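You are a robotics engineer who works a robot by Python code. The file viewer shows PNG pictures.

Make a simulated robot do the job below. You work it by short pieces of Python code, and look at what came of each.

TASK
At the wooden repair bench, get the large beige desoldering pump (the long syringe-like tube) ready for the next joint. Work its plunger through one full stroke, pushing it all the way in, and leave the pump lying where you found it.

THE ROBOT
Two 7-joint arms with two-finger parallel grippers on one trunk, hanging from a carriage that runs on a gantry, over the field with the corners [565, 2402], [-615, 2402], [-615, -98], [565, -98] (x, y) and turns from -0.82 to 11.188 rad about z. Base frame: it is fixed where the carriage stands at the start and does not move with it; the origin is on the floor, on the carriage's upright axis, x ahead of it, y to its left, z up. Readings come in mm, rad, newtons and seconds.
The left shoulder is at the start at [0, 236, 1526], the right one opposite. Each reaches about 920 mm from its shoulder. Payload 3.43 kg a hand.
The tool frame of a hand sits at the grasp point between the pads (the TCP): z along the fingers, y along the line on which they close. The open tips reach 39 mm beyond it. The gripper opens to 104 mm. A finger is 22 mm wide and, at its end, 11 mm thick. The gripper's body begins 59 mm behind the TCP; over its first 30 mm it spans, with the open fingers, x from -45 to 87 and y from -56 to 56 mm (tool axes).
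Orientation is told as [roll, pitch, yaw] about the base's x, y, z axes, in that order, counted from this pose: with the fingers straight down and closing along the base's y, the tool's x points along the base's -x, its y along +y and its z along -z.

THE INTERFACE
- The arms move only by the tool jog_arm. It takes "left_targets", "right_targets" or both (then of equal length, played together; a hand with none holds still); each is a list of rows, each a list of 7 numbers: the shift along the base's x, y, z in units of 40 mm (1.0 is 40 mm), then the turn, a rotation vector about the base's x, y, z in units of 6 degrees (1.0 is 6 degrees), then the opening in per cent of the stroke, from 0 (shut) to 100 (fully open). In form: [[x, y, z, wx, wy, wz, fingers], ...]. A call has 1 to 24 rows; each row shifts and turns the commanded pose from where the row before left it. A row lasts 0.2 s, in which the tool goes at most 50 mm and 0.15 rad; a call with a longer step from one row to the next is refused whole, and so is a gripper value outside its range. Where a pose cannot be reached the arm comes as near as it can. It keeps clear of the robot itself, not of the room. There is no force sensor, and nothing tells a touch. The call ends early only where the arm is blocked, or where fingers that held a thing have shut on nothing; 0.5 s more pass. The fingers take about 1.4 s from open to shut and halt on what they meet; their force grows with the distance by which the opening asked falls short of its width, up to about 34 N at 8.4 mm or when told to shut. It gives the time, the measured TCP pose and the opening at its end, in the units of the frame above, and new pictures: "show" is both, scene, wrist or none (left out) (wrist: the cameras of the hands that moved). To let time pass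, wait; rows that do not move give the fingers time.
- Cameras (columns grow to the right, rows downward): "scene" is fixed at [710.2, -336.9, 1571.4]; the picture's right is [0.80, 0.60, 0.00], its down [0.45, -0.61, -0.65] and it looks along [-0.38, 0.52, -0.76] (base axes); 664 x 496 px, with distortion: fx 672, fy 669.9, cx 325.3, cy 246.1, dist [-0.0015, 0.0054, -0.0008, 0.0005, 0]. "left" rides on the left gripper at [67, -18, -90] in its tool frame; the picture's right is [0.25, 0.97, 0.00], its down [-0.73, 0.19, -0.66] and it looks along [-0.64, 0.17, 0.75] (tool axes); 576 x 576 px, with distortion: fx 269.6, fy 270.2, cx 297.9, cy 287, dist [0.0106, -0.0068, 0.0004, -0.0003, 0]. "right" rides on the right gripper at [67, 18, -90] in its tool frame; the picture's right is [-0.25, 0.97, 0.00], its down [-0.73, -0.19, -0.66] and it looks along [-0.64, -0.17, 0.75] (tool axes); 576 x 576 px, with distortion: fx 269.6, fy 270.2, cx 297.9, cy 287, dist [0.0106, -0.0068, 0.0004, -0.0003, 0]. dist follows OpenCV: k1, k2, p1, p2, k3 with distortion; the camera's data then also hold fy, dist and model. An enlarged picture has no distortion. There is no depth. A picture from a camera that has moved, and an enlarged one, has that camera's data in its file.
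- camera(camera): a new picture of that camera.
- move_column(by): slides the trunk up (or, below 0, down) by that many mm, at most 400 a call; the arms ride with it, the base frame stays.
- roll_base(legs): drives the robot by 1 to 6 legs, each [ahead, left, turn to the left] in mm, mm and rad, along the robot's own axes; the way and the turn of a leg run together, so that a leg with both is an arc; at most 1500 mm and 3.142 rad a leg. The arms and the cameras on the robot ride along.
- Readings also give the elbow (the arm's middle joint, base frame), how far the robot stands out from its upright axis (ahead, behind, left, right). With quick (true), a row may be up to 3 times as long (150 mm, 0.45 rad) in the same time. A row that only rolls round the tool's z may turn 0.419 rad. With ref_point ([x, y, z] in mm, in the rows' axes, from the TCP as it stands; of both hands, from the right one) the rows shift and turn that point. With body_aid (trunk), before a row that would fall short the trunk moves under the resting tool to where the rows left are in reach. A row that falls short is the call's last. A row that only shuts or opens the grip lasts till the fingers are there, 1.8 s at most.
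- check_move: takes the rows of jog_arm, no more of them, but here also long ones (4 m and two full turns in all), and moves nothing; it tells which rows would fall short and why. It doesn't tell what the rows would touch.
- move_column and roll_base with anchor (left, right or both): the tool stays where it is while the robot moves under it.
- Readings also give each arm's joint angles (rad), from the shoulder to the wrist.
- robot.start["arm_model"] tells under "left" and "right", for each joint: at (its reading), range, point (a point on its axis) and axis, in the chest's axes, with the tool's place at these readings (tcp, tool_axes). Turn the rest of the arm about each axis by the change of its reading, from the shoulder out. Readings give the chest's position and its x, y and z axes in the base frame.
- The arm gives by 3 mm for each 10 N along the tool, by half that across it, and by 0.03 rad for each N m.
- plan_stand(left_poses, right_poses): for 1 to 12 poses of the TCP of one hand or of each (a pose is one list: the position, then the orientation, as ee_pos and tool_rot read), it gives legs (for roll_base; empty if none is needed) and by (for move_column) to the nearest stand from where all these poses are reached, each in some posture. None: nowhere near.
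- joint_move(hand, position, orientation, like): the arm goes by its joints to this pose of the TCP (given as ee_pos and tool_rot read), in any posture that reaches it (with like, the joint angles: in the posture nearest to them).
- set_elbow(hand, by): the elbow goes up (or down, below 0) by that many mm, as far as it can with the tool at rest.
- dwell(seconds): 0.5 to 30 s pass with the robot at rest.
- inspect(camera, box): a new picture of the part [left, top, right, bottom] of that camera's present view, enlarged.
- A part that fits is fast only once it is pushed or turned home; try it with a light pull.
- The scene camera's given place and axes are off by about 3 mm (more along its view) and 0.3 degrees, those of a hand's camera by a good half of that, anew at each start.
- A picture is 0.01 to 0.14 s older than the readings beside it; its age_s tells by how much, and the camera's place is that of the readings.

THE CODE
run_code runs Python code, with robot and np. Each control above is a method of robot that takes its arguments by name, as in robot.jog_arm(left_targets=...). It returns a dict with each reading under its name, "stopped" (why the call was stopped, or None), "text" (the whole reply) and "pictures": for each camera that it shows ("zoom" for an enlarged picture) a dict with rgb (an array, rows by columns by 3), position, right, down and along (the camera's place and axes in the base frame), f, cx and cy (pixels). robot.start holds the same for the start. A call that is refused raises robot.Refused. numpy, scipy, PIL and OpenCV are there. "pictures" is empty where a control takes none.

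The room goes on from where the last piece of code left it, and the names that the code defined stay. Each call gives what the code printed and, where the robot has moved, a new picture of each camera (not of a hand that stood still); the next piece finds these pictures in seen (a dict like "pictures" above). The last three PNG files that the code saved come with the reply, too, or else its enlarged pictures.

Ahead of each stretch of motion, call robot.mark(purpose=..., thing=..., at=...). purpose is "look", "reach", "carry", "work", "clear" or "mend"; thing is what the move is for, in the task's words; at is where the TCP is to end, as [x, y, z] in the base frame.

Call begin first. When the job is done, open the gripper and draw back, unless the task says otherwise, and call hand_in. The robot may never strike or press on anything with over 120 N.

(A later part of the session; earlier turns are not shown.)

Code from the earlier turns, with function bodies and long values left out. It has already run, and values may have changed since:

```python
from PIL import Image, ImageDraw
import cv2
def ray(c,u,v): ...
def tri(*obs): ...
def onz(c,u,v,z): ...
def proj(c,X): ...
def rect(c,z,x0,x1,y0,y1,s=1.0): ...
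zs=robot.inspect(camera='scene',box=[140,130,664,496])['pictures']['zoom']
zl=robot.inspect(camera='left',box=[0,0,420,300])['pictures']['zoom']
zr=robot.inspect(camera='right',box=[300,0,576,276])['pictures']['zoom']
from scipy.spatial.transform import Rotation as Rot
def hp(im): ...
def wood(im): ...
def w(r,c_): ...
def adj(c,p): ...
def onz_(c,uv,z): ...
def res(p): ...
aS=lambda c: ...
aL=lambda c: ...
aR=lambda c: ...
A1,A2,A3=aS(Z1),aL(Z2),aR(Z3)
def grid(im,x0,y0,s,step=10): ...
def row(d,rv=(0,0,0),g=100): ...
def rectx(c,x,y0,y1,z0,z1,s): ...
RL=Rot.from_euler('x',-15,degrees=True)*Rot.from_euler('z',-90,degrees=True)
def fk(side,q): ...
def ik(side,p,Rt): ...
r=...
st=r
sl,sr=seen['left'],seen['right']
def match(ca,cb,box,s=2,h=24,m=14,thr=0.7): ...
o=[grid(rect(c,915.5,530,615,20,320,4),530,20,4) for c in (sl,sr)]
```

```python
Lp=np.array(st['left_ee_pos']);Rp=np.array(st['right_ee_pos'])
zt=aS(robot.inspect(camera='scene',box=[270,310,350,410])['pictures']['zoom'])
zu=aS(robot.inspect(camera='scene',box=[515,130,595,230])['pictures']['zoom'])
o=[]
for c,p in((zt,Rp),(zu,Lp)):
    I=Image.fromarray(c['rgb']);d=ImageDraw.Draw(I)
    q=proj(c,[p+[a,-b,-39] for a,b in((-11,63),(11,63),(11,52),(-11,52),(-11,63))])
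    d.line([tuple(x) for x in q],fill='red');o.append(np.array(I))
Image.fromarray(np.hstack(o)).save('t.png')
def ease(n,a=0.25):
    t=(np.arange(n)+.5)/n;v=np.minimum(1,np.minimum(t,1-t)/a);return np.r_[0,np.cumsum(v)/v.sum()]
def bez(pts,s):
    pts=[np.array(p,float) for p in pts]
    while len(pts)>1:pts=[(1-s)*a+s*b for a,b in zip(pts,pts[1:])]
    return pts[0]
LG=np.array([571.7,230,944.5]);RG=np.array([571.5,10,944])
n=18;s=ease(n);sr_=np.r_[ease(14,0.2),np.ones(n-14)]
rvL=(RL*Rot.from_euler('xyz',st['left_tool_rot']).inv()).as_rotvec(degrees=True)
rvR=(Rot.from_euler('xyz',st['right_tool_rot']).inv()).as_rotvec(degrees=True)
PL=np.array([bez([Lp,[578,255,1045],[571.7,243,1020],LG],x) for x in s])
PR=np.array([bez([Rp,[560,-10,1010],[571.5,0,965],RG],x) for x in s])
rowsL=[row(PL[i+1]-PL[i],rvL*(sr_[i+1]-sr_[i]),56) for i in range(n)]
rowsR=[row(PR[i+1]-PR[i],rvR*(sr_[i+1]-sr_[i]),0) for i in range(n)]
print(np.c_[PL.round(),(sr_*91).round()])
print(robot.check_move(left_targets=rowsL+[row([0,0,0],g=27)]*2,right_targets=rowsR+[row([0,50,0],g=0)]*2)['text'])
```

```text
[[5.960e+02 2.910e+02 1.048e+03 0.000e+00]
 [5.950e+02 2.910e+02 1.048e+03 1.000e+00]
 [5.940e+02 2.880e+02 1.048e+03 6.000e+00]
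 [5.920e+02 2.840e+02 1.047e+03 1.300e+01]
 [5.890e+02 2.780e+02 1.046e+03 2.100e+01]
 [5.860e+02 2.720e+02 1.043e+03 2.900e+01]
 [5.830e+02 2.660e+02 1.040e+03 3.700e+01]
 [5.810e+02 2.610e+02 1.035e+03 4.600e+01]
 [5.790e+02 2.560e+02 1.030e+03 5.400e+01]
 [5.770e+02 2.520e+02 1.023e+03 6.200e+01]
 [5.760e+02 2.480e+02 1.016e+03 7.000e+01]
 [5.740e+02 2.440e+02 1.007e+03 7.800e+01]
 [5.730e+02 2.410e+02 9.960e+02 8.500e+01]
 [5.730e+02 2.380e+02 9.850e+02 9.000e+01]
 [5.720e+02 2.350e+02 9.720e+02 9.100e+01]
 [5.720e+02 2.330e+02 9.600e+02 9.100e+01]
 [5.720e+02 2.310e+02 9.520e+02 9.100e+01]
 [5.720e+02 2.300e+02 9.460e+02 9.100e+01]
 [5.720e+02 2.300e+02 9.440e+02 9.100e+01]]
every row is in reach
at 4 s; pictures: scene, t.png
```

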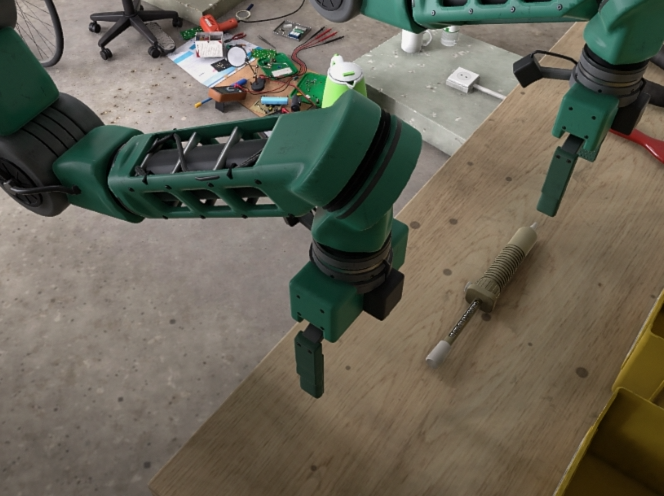

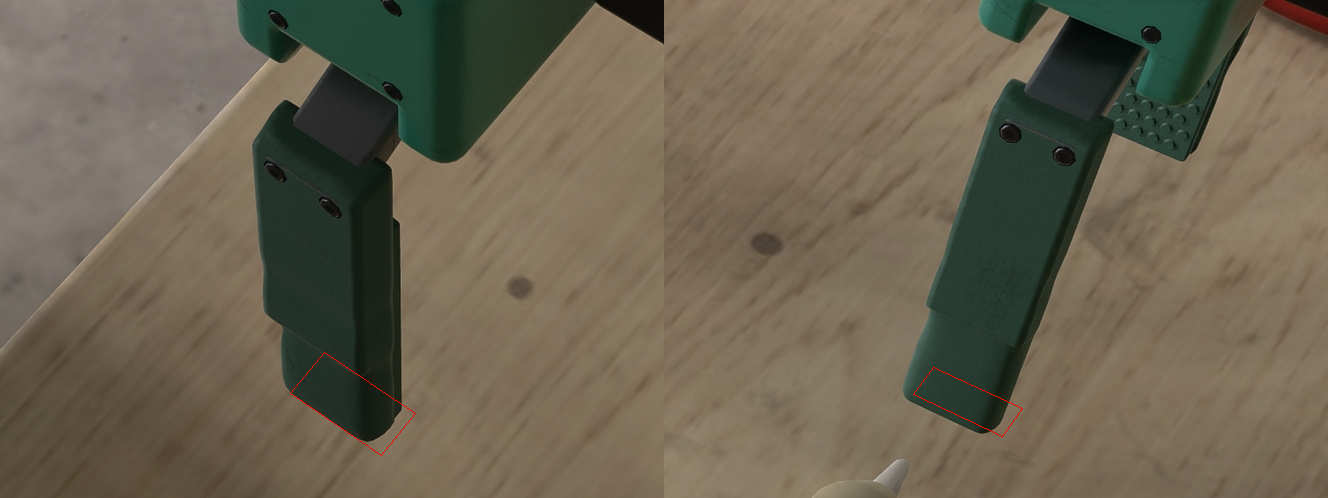

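```python
np.set_printoptions(suppress=True)
robot.mark(purpose='reach',thing='desoldering pump',at=list(map(float,LG)))
r=robot.jog_arm(left_targets=rowsL,right_targets=rowsR,show='none');print(r['text'])
```

```text
t: 7.7
left_ee_pos: [571.6, 229.9, 943.5]
left_tool_rot: [-0.001, -0.261, -1.573]
left_finger_gap: 58.2
left_joint angles: [-0.159, 0.215, 0.187, 1.365, 2.667, 2.133, 1.033]
left_elbow: [200.0, 342.6, 1114.8]
right_ee_pos: [571.7, 8.4, 944.4]
right_tool_rot: [0.005, -0.005, -0.001]
right_finger_gap: 0.0
right_joint angles: [-0.223, 0.347, -0.051, 1.503, 2.334, 2.255, 2.555]
right_elbow: [207.0, -75.5, 1111.9]
left joints allow a turn about the tool's z of: [4.014, -1.92]
right joints allow a turn about the tool's z of: [0.349, -5.585]
trunk travel left (down, up): [-419.0, 221.0]
robot x, y, heading: [69.7, 129.9, 0.004]
stands out: [563.0, 94.0, 317.0, 321.0]
chest position: [69.9, 129.2, 1406.2]
chest axes: [[1.0, 0.0015, 0.0], [-0.0015, 1.0, 0.0], [0.0, 0.0, 1.0]]
at 8 s; pictures: scene, right, left
```

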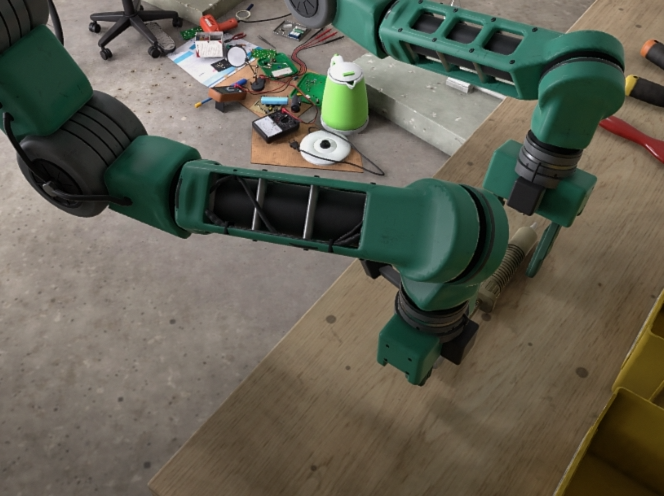

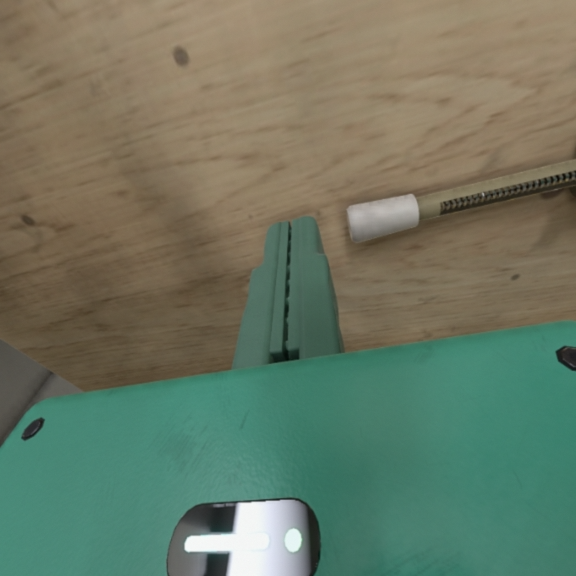

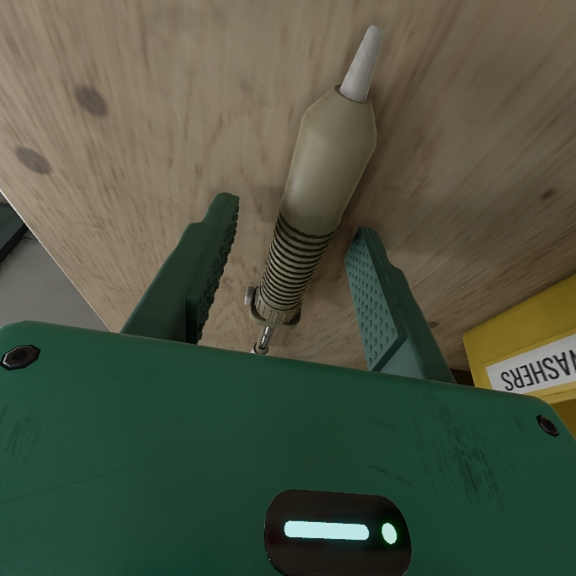

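```python
st=r
c=robot.inspect(camera='right',box=[250,140,450,340])['pictures']['zoom']
c2=robot.inspect(camera='left',box=[170,110,420,360])['pictures']['zoom']
Rp=np.array(st['right_ee_pos']);Lp=np.array(st['left_ee_pos'])
I=Image.fromarray(c['rgb']);d=ImageDraw.Draw(I)
def ln(d,c,pts,col):d.line([tuple(x) for x in proj(c,np.array(pts,float))],fill=col)
ln(d,c,[Rp+[-11,11,0],Rp+[-11,11,-39],Rp+[11,11,-39],Rp+[11,11,0]],'red')
ln(d,c,[[571.7,19.4,917],[571.7,140,916]],'blue')
ln(d,c,[[571.7+9*np.cos(a),34,917+9*np.sin(a)] for a in np.linspace(0,6.28,30)],'blue')
J=Image.fromarray(c2['rgb']);d=ImageDraw.Draw(J)
ln(d,c2,[[571.7,300,914],[571.7,140,916]],'blue')
ln(d,c2,[[571.7+14*np.cos(a),238,915+14*np.sin(a)] for a in np.linspace(0,6.28,30)],'blue')
for sg in(-1,1):ln(d,c2,[Lp+RL.apply(v) for v in([-11,29*sg,0],[-11,29*sg,-39],[11,29*sg,-39],[11,29*sg,0])],'red')
Image.fromarray(np.hstack([np.array(I),np.array(J)])).save('o.png')
```

```text
at 8 s; pictures: o.png
```

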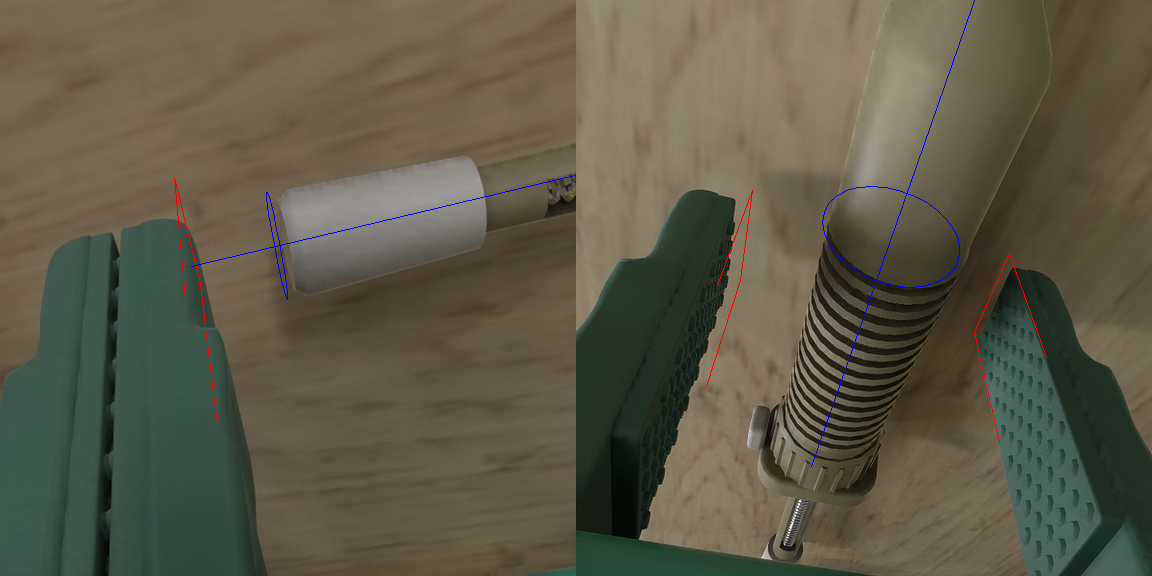

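```python
robot.mark(purpose='reach',thing='desoldering pump',at=[573,230,944])
r=robot.jog_arm(left_targets=[row([1.3,0,0],g=40),row([0,0,0],g=0)],show='none');print(r['text'])
st=r
cr0=robot.camera(camera='right')['pictures']['right']
Image.fromarray(grid(rect(cr0,916.5,530,615,-10,190,5),530,-10,5)).save('m.png')
```

```text
t: 8.9
left_ee_pos: [573.1, 228.9, 943.6]
left_tool_rot: [0.001, -0.261, -1.573]
left_finger_gap: 28.4
left_joint angles: [-0.159, 0.218, 0.187, 1.361, 2.667, 2.131, 1.035]
left_elbow: [199.9, 342.8, 1116.4]
right_ee_pos: [571.7, 8.3, 944.5]
right_tool_rot: [0.005, -0.005, -0.001]
right_finger_gap: 0.0
right_joint angles: [-0.223, 0.347, -0.051, 1.503, 2.334, 2.255, 2.555]
right_elbow: [207.0, -75.5, 1111.9]
left joints allow a turn about the tool's z of: [4.014, -1.92]
trunk travel left (down, up): [-419.0, 221.0]
robot x, y, heading: [69.7, 129.9, 0.004]
stands out: [564.0, 94.0, 317.0, 321.0]
chest position: [70.0, 129.2, 1406.2]
chest axes: [[1.0, 0.0015, 0.0], [-0.0015, 1.0, 0.0], [0.0, 0.0, 1.0]]
at 9 s; pictures: scene, left, m.png
```

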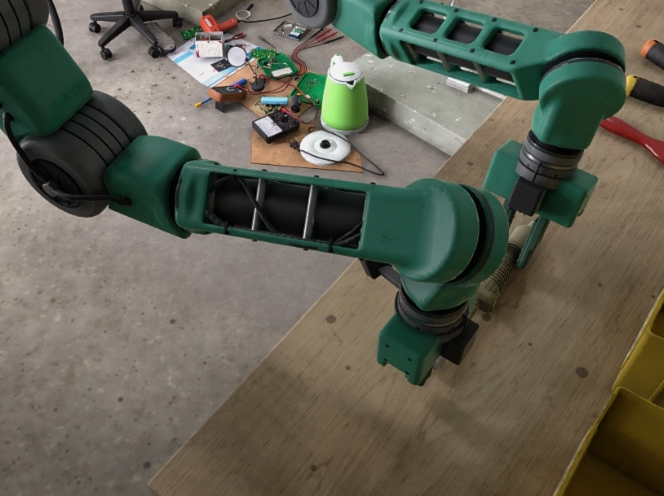

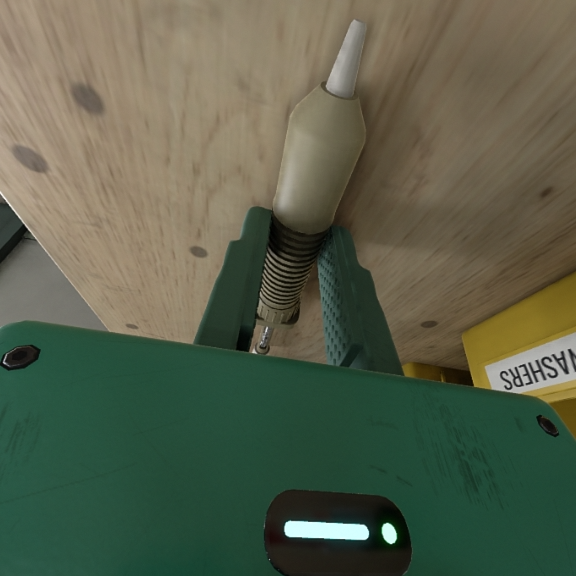

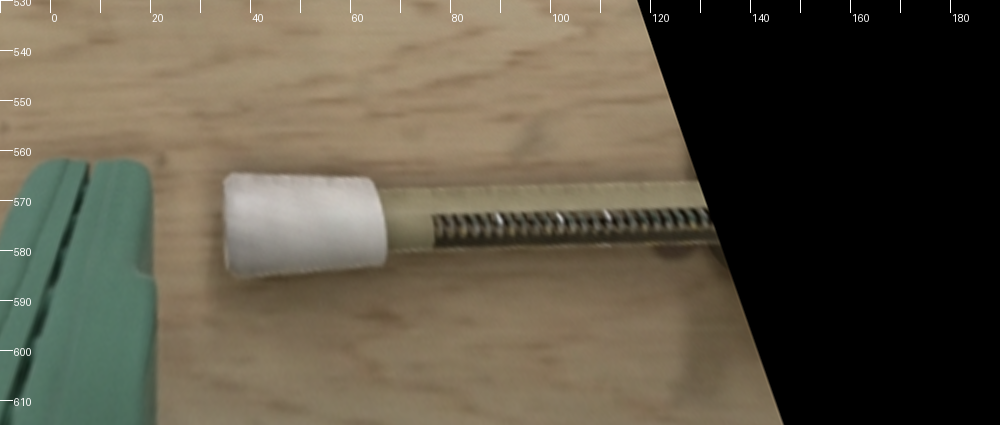

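```python
robot.mark(purpose='work',thing='plunger of the desoldering pump',at=[570,104,944])
s=np.diff(ease(10,0.2))
r=robot.jog_arm(right_targets=[row(np.array([-1.5,78,-0.5])*k,g=0) for k in s],show='none');print(r['text'])
cr1=robot.camera(camera='right')['pictures']['right']
Image.fromarray(grid(rect(cr1,916.5,530,615,50,250,5),530,50,5)).save('m.png')
```

```text
t: 11.2
left_ee_pos: [574.1, 234.7, 944.6]
left_tool_rot: [0.001, -0.251, -1.57]
left_finger_gap: 28.4
left_joint angles: [-0.155, 0.218, 0.188, 1.361, 2.655, 2.135, 1.033]
left_elbow: [200.0, 343.4, 1115.7]
right_ee_pos: [571.2, 83.4, 943.6]
right_tool_rot: [-0.01, -0.002, -0.006]
right_finger_gap: 0.0
right_joint angles: [-0.365, 0.422, -0.059, 1.405, 2.347, 2.21, 2.73]
right_elbow: [218.8, -47.0, 1122.1]
right joints allow a turn about the tool's z of: [0.175, -5.76]
trunk travel left (down, up): [-419.0, 221.0]
robot x, y, heading: [69.7, 129.9, 0.004]
stands out: [564.0, 94.0, 317.0, 328.0]
chest position: [70.0, 129.1, 1406.2]
chest axes: [[1.0, 0.0015, 0.0001], [-0.0015, 1.0, -0.0001], [-0.0001, 0.0001, 1.0]]
at 11 s; pictures: scene, right, left, m.png
```

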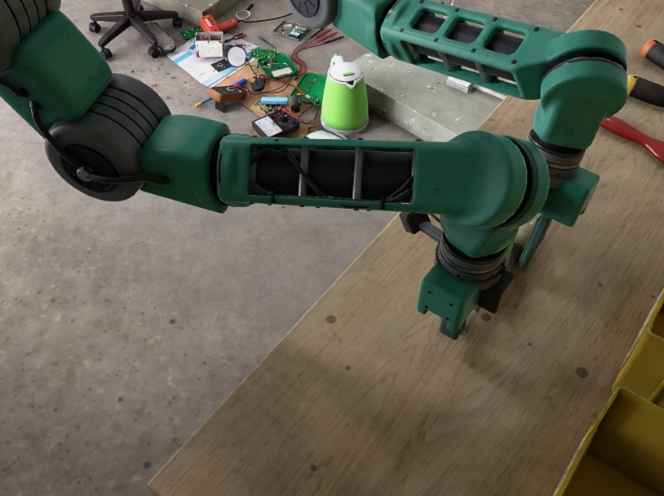

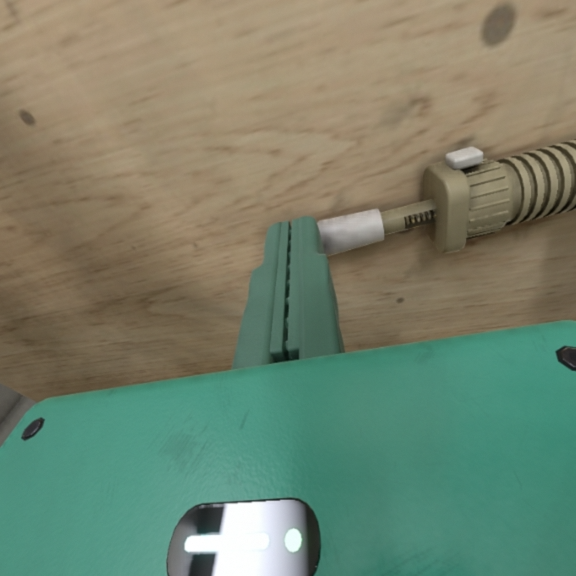

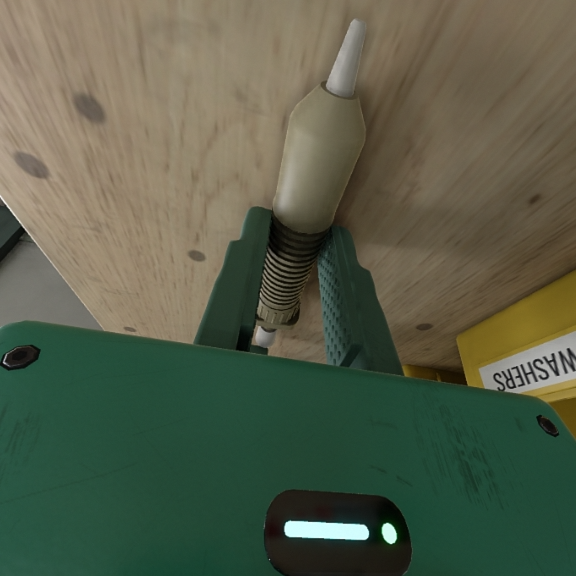

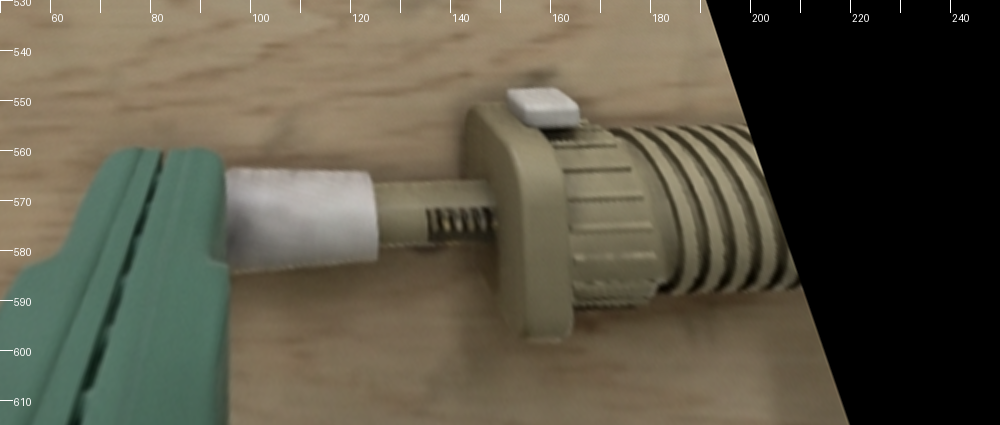

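```python
r=robot.jog_arm(right_targets=[row([0,k,0],g=0) for k in (3,4,4,3)],show='none');print(r['text'])
def lookcap(name='m.png'):
    c=robot.inspect(camera='right',box=[290,110,510,330])['pictures']['zoom']
    Image.fromarray(grid(rect(c,916.5,540,605,90,200,9),540,90,9)).save(name);return c
cr2=lookcap()
```

```text
t: 12.6
left_ee_pos: [575.0, 234.5, 943.1]
left_tool_rot: [0.0, -0.249, -1.567]
left_finger_gap: 28.4
left_joint angles: [-0.155, 0.216, 0.188, 1.361, 2.653, 2.135, 1.033]
left_elbow: [200.0, 343.4, 1115.7]
right_ee_pos: [571.1, 97.1, 944.7]
right_tool_rot: [-0.012, -0.002, -0.006]
right_finger_gap: 0.0
right_joint angles: [-0.391, 0.442, -0.063, 1.382, 2.353, 2.199, 2.761]
right_elbow: [220.9, -45.5, 1125.0]
right joints allow a turn about the tool's z of: [0.175, -5.76]
trunk travel left (down, up): [-419.0, 221.0]
robot x, y, heading: [69.7, 129.9, 0.004]
stands out: [564.0, 94.0, 317.0, 329.0]
chest position: [69.9, 129.2, 1406.2]
chest axes: [[1.0, 0.0015, 0.0], [-0.0015, 1.0, -0.0001], [0.0, 0.0001, 1.0]]
at 13 s; pictures: scene, right, m.png
```

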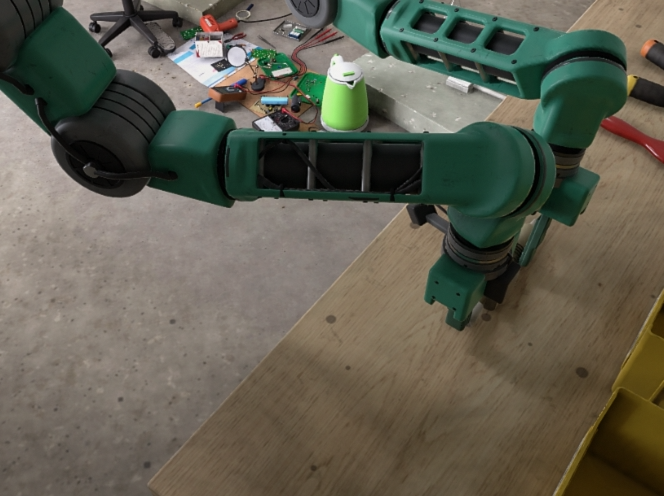

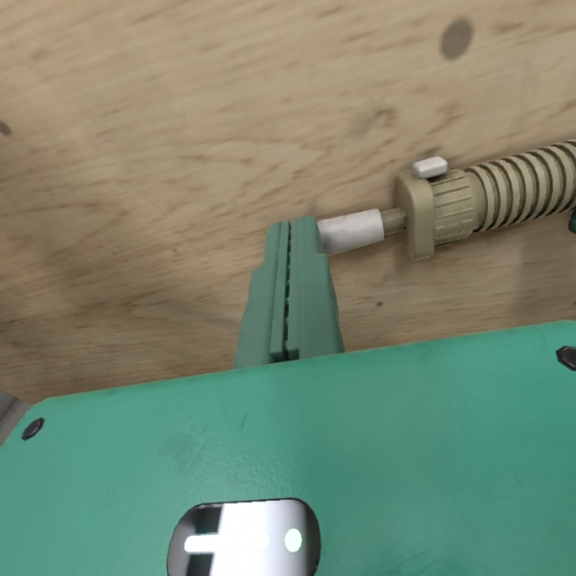

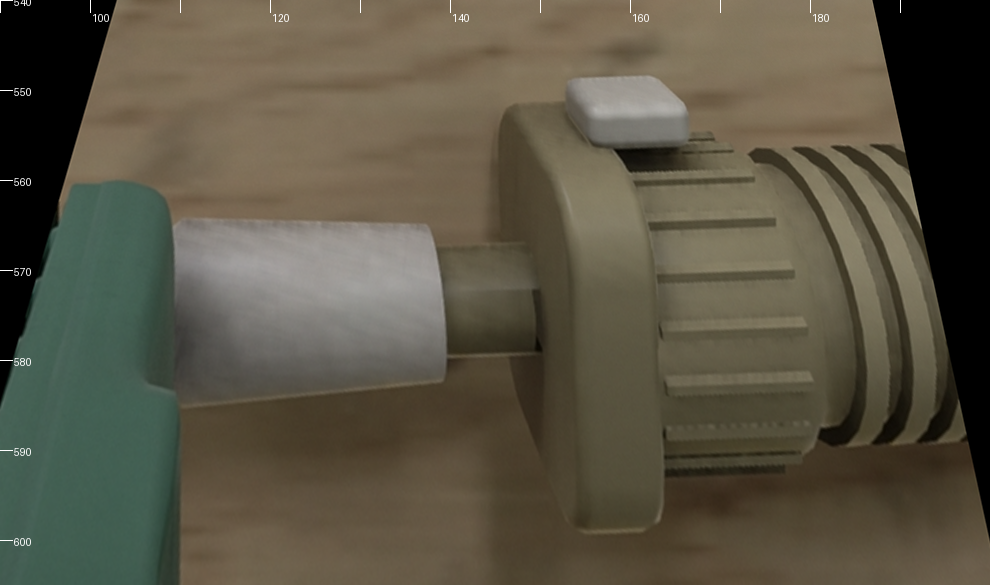

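```python
robot.mark(purpose='work',thing='plunger of the desoldering pump',at=[571,110,944])
r=robot.jog_arm(right_targets=[row([0,k,0],g=0) for k in (3,4,3,2,2)],show='none');print(r['text'])
cr3=lookcap()
```

```text
t: 13.9
left_ee_pos: [573.9, 236.5, 943.5]
left_tool_rot: [0.002, -0.243, -1.564]
left_finger_gap: 28.4
left_joint angles: [-0.154, 0.216, 0.188, 1.363, 2.644, 2.136, 1.033]
left_elbow: [200.0, 343.4, 1115.7]
right_ee_pos: [571.0, 109.1, 943.6]
right_tool_rot: [-0.018, -0.006, -0.009]
right_finger_gap: 0.0
right_joint angles: [-0.412, 0.461, -0.065, 1.356, 2.354, 2.187, 2.791]
right_elbow: [224.8, -42.5, 1125.4]
right joints allow a turn about the tool's z of: [0.175, -5.76]
trunk travel left (down, up): [-419.0, 221.0]
robot x, y, heading: [69.7, 129.9, 0.004]
stands out: [564.0, 94.0, 317.0, 329.0]
chest position: [70.1, 129.0, 1406.2]
chest axes: [[1.0, 0.0014, 0.0002], [-0.0014, 1.0, -0.0002], [-0.0002, 0.0002, 1.0]]
at 14 s; pictures: scene, right, m.png
```

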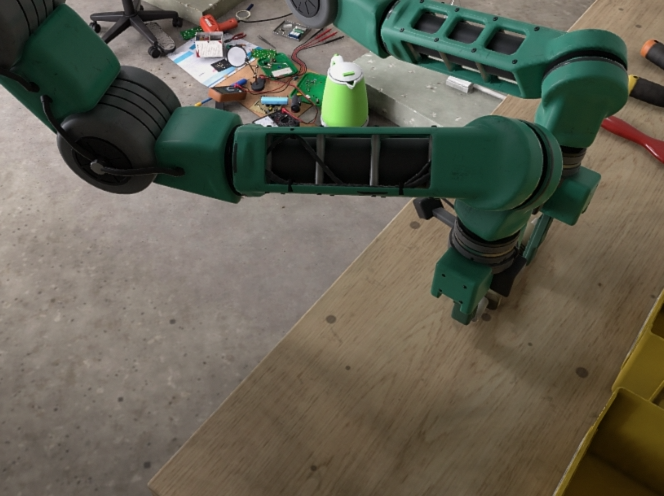

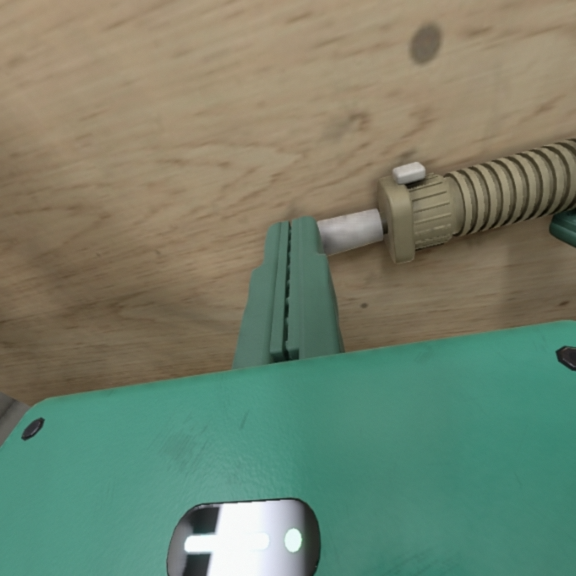

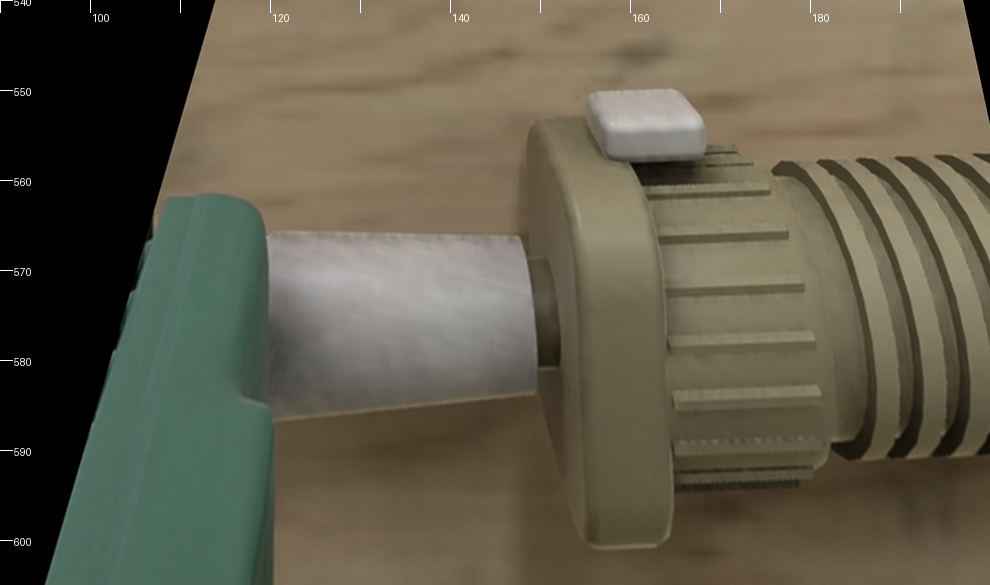

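```python
r=robot.jog_arm(right_targets=[row([0,k,0],g=0) for k in (1.5,1.5)],show='none');print(r['text'])
cr4=lookcap()
Image.fromarray(np.vstack([cv2.resize(c['rgb'][120:420,50:450],None,fx=2,fy=2) for c in (cr3,cr4)])).save('cmp.png')
Image.fromarray(robot.camera(camera='left')['pictures']['left']['rgb']).save('l.png')
```

```text
t: 14.7
left_ee_pos: [574.6, 238.3, 945.0]
left_tool_rot: [0.001, -0.237, -1.562]
left_finger_gap: 28.4
left_joint angles: [-0.152, 0.216, 0.19, 1.363, 2.639, 2.136, 1.033]
left_elbow: [200.0, 343.4, 1115.7]
right_ee_pos: [572.3, 111.8, 944.0]
right_tool_rot: [-0.022, -0.005, -0.012]
right_finger_gap: 0.0
right_joint angles: [-0.415, 0.466, -0.066, 1.351, 2.351, 2.187, 2.798]
right_elbow: [227.1, -36.4, 1126.4]
right joints allow a turn about the tool's z of: [0.175, -5.76]
trunk travel left (down, up): [-419.0, 221.0]
robot x, y, heading: [69.7, 129.9, 0.004]
stands out: [564.0, 95.0, 317.0, 329.0]
chest position: [70.1, 129.1, 1406.2]
chest axes: [[1.0, 0.0015, 0.0002], [-0.0015, 1.0, -0.0002], [-0.0002, 0.0002, 1.0]]
at 15 s; pictures: scene, m.png, cmp.png, l.png
```

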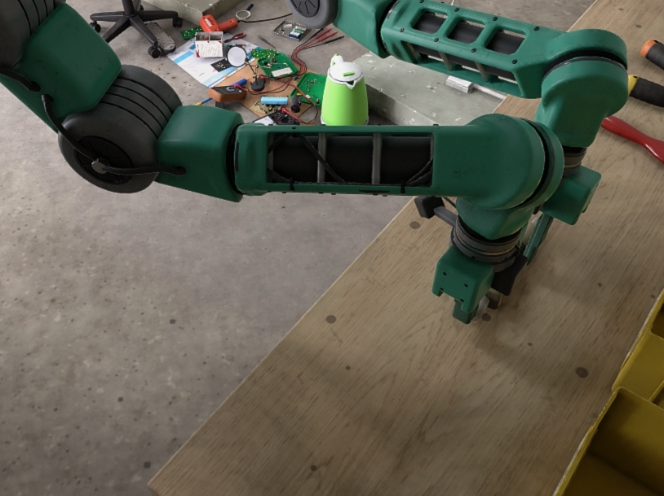

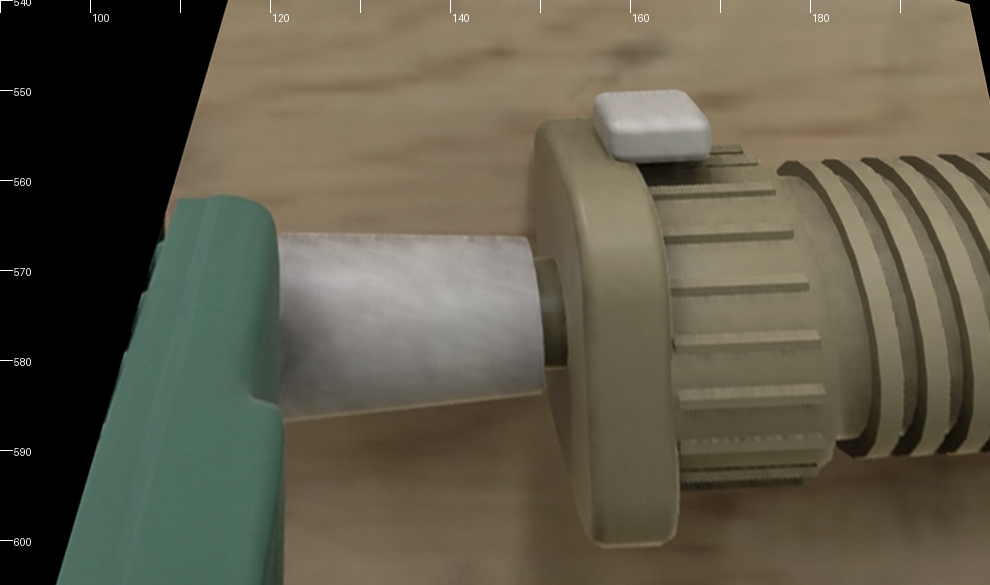

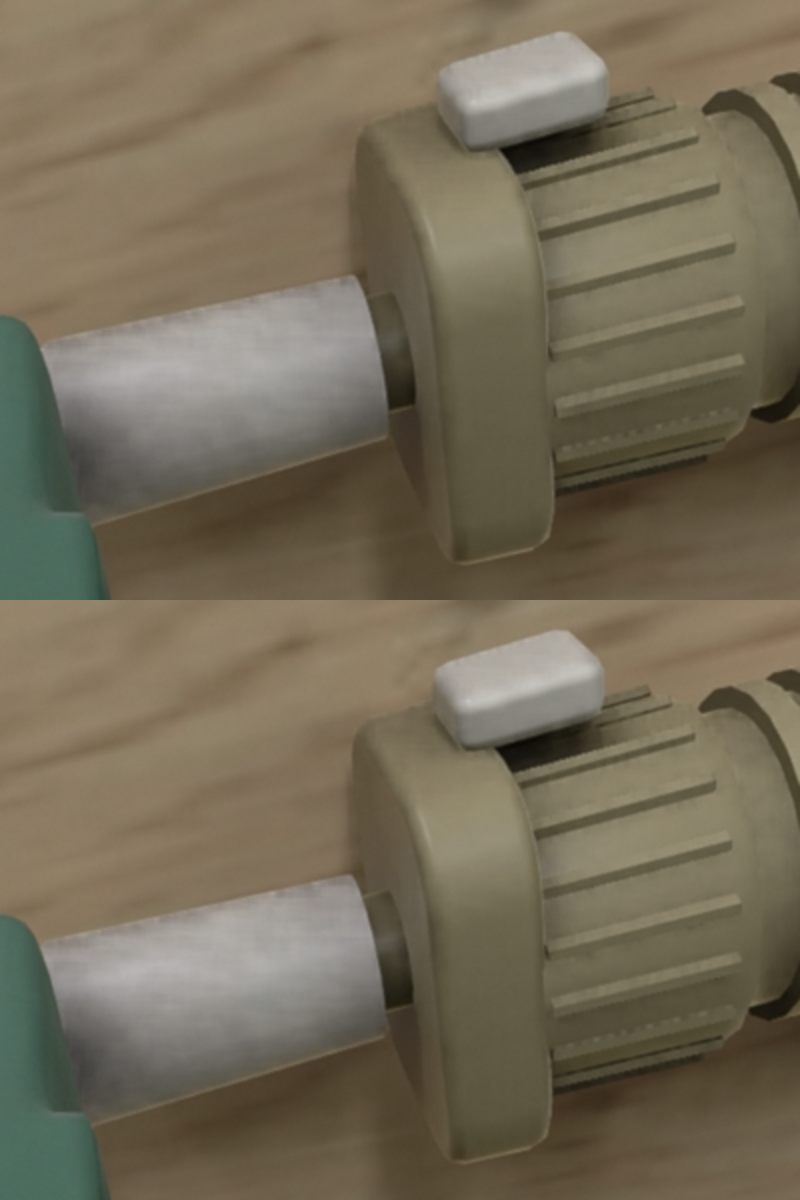

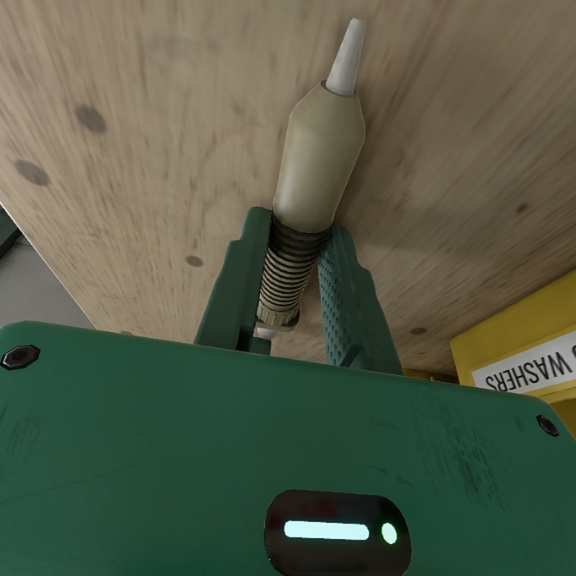

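```python
robot.mark(purpose='clear',thing='plunger of the desoldering pump',at=[571,82,944])
s=np.diff(ease(6,0.3))
r=robot.jog_arm(right_targets=[row(np.array([0,-35,0])*k,g=0) for k in s],show='none');print(r['text'])
cr5=lookcap()
```

```text
t: 16.3
left_ee_pos: [573.2, 228.9, 943.3]
left_tool_rot: [0.0, -0.26, -1.574]
left_finger_gap: 28.4
left_joint angles: [-0.159, 0.218, 0.187, 1.361, 2.667, 2.133, 1.035]
left_elbow: [199.8, 343.3, 1113.3]
right_ee_pos: [570.2, 85.4, 944.2]
right_tool_rot: [0.002, -0.002, -0.001]
right_finger_gap: 0.0
right_joint angles: [-0.363, 0.414, -0.051, 1.407, 2.36, 2.208, 2.726]
right_elbow: [217.1, -49.7, 1117.3]
right joints allow a turn about the tool's z of: [0.175, -5.76]
trunk travel left (down, up): [-419.0, 221.0]
robot x, y, heading: [69.7, 129.9, 0.004]
stands out: [564.0, 94.0, 317.0, 327.0]
chest position: [70.0, 129.2, 1406.2]
chest axes: [[1.0, 0.0015, 0.0], [-0.0015, 1.0, 0.0], [0.0, 0.0, 1.0]]
at 16 s; pictures: scene, right, left, m.png
```

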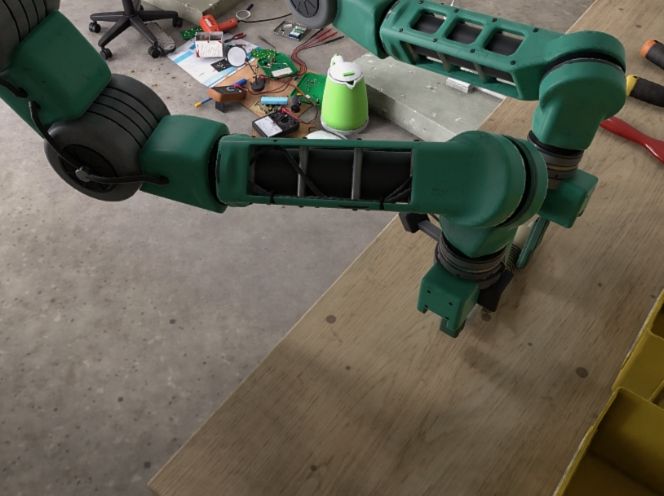

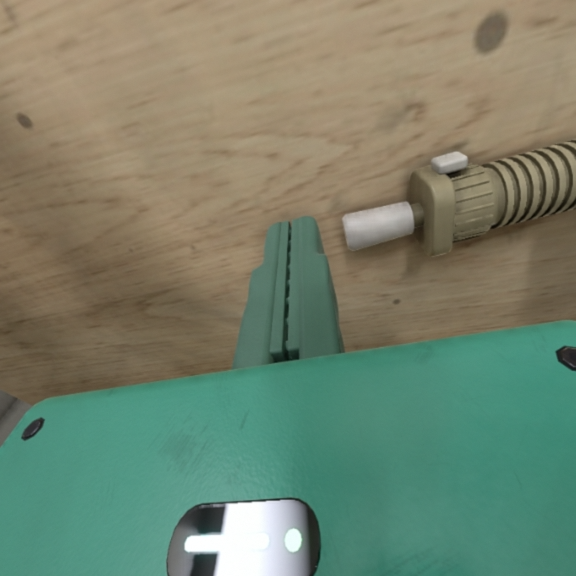

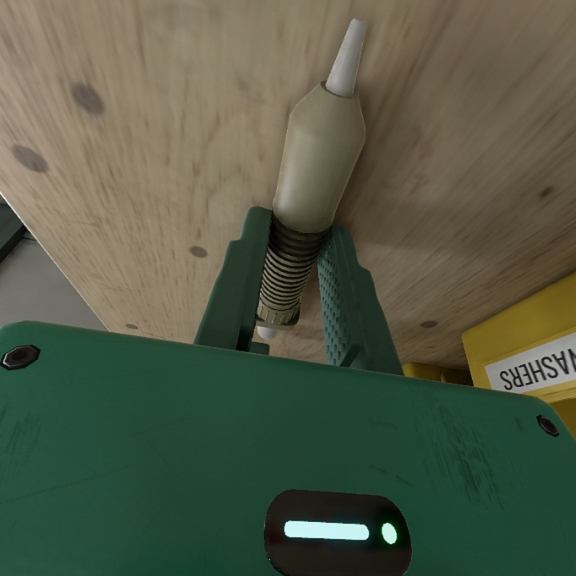

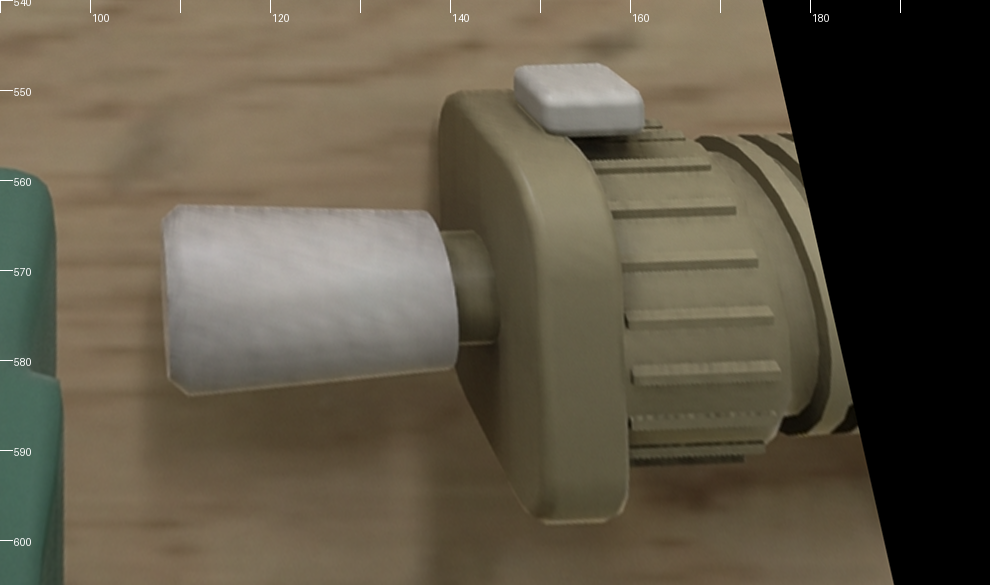

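```python
robot.mark(purpose='clear',thing='desoldering pump',at=[573,265,1075])
s=np.diff(ease(9,0.3))
rl=[row([0,0,0],g=55)]+[row(np.array([0,35,130])*k,g=100) for k in s]
rr=[row([0,0,0],g=0)]+[row(np.array([-45,-70,130])*k,g=(0 if i<3 else 100)) for i,k in enumerate(s)]
ck=robot.check_move(left_targets=rl,right_targets=rr)['text'];print(ck)
if 'every row is in reach' in ck:
    r=robot.jog_arm(left_targets=rl,right_targets=rr,show='none');print(r['text'])
    e=aS(robot.inspect(camera='scene',box=[410,210,560,380])['pictures']['zoom'])
    e2=robot.camera(camera='left')['pictures']['left']
    Image.fromarray(np.vstack([grid(rect(c,916,530,615,20,320,4),530,20,4) for c in (A1,e,e2)])).save('m.png')
```

```text
every row is in reach
t: 19.4
left_ee_pos: [573.7, 264.2, 1072.5]
left_tool_rot: [-0.002, -0.262, -1.574]
left_finger_gap: 103.8
left_joint angles: [-0.091, 0.176, 0.461, 1.415, 2.278, 2.705, 0.634]
left_elbow: [225.9, 349.1, 1136.9]
right_ee_pos: [524.9, 14.5, 1074.1]
right_tool_rot: [-0.001, 0.0, 0.001]
right_finger_gap: 103.7
right_joint angles: [-0.258, -0.056, 0.731, 1.391, 1.826, 2.88, 2.086]
right_elbow: [188.9, -75.2, 1143.6]
left joints allow a turn about the tool's z of: [3.84, -2.443]
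right joints allow a turn about the tool's z of: [0.873, -5.585]
trunk travel left (down, up): [-419.0, 221.0]
robot x, y, heading: [69.7, 129.9, 0.004]
stands out: [569.0, 94.0, 313.0, 323.0]
chest position: [69.9, 129.2, 1406.2]
chest axes: [[1.0, 0.0015, 0.0], [-0.0015, 1.0, 0.0], [0.0, 0.0, 1.0]]
at 19 s; pictures: scene, right, left, m.png
```

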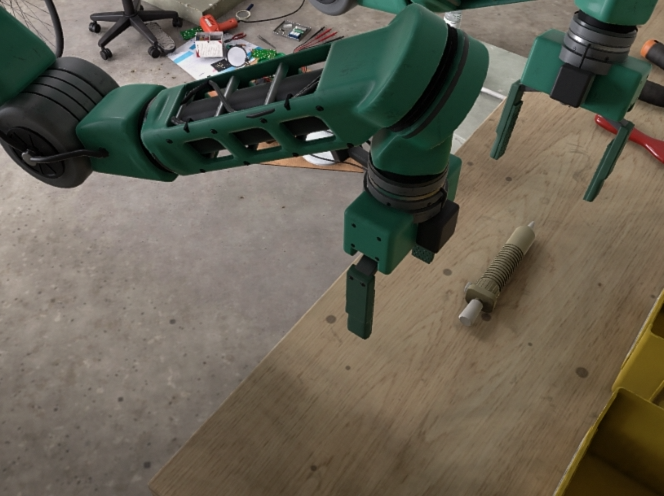

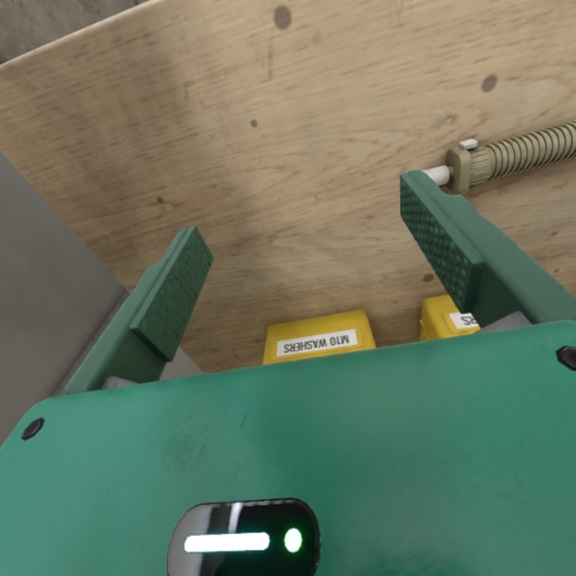

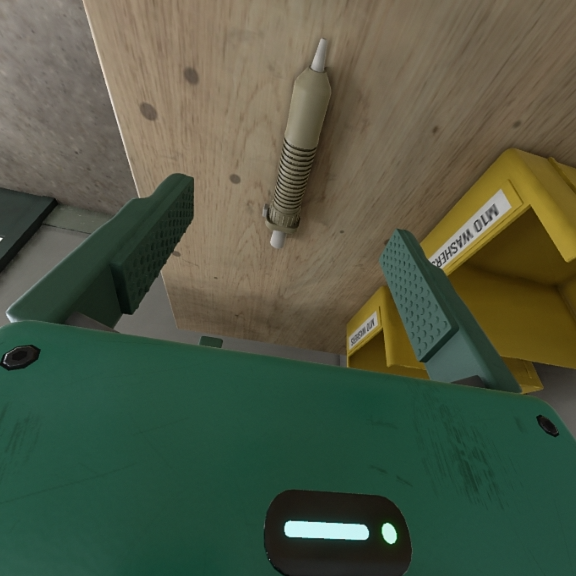

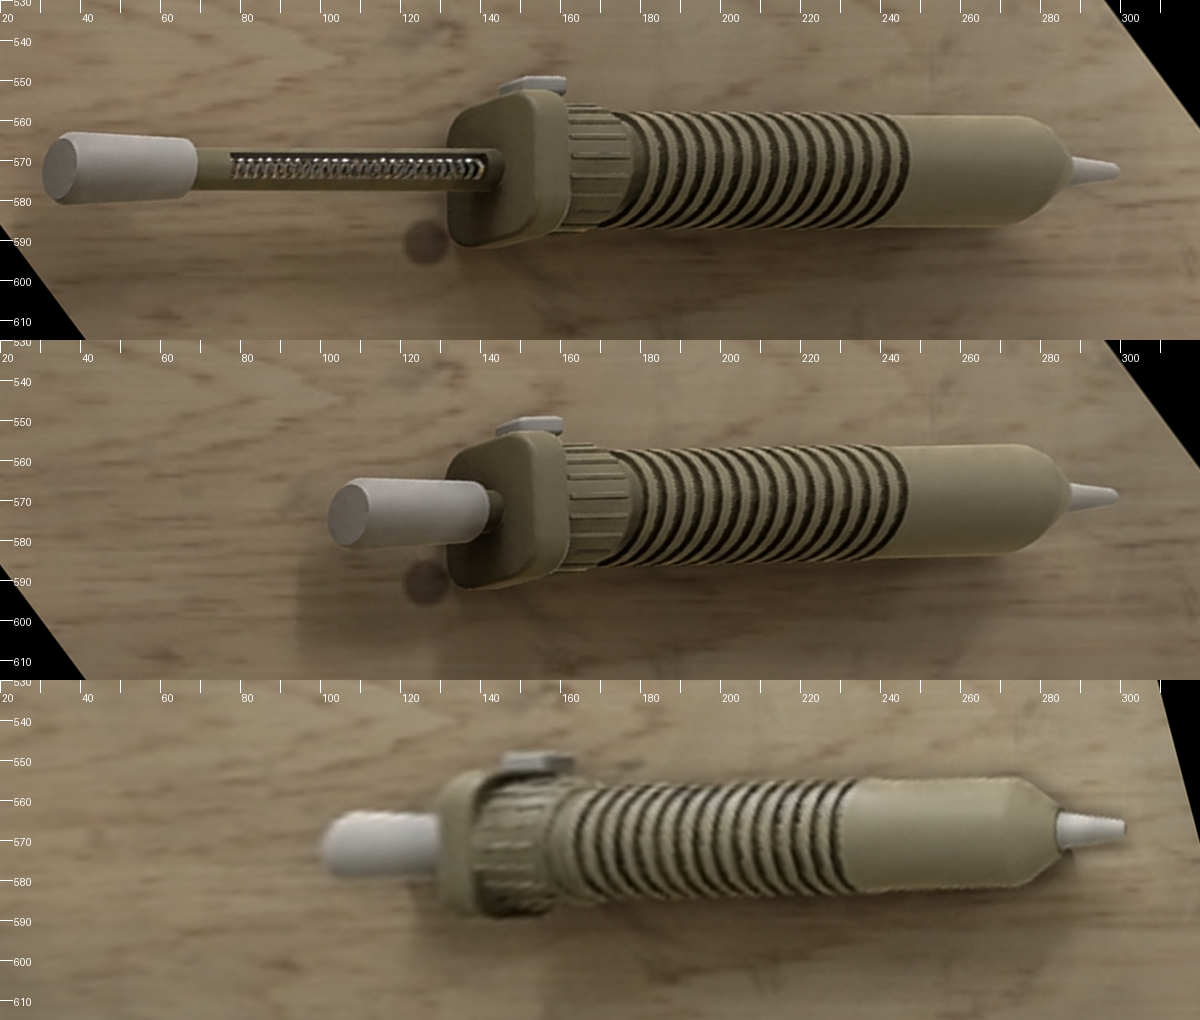

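Request:
hand_in()

```text
Handed in.
```

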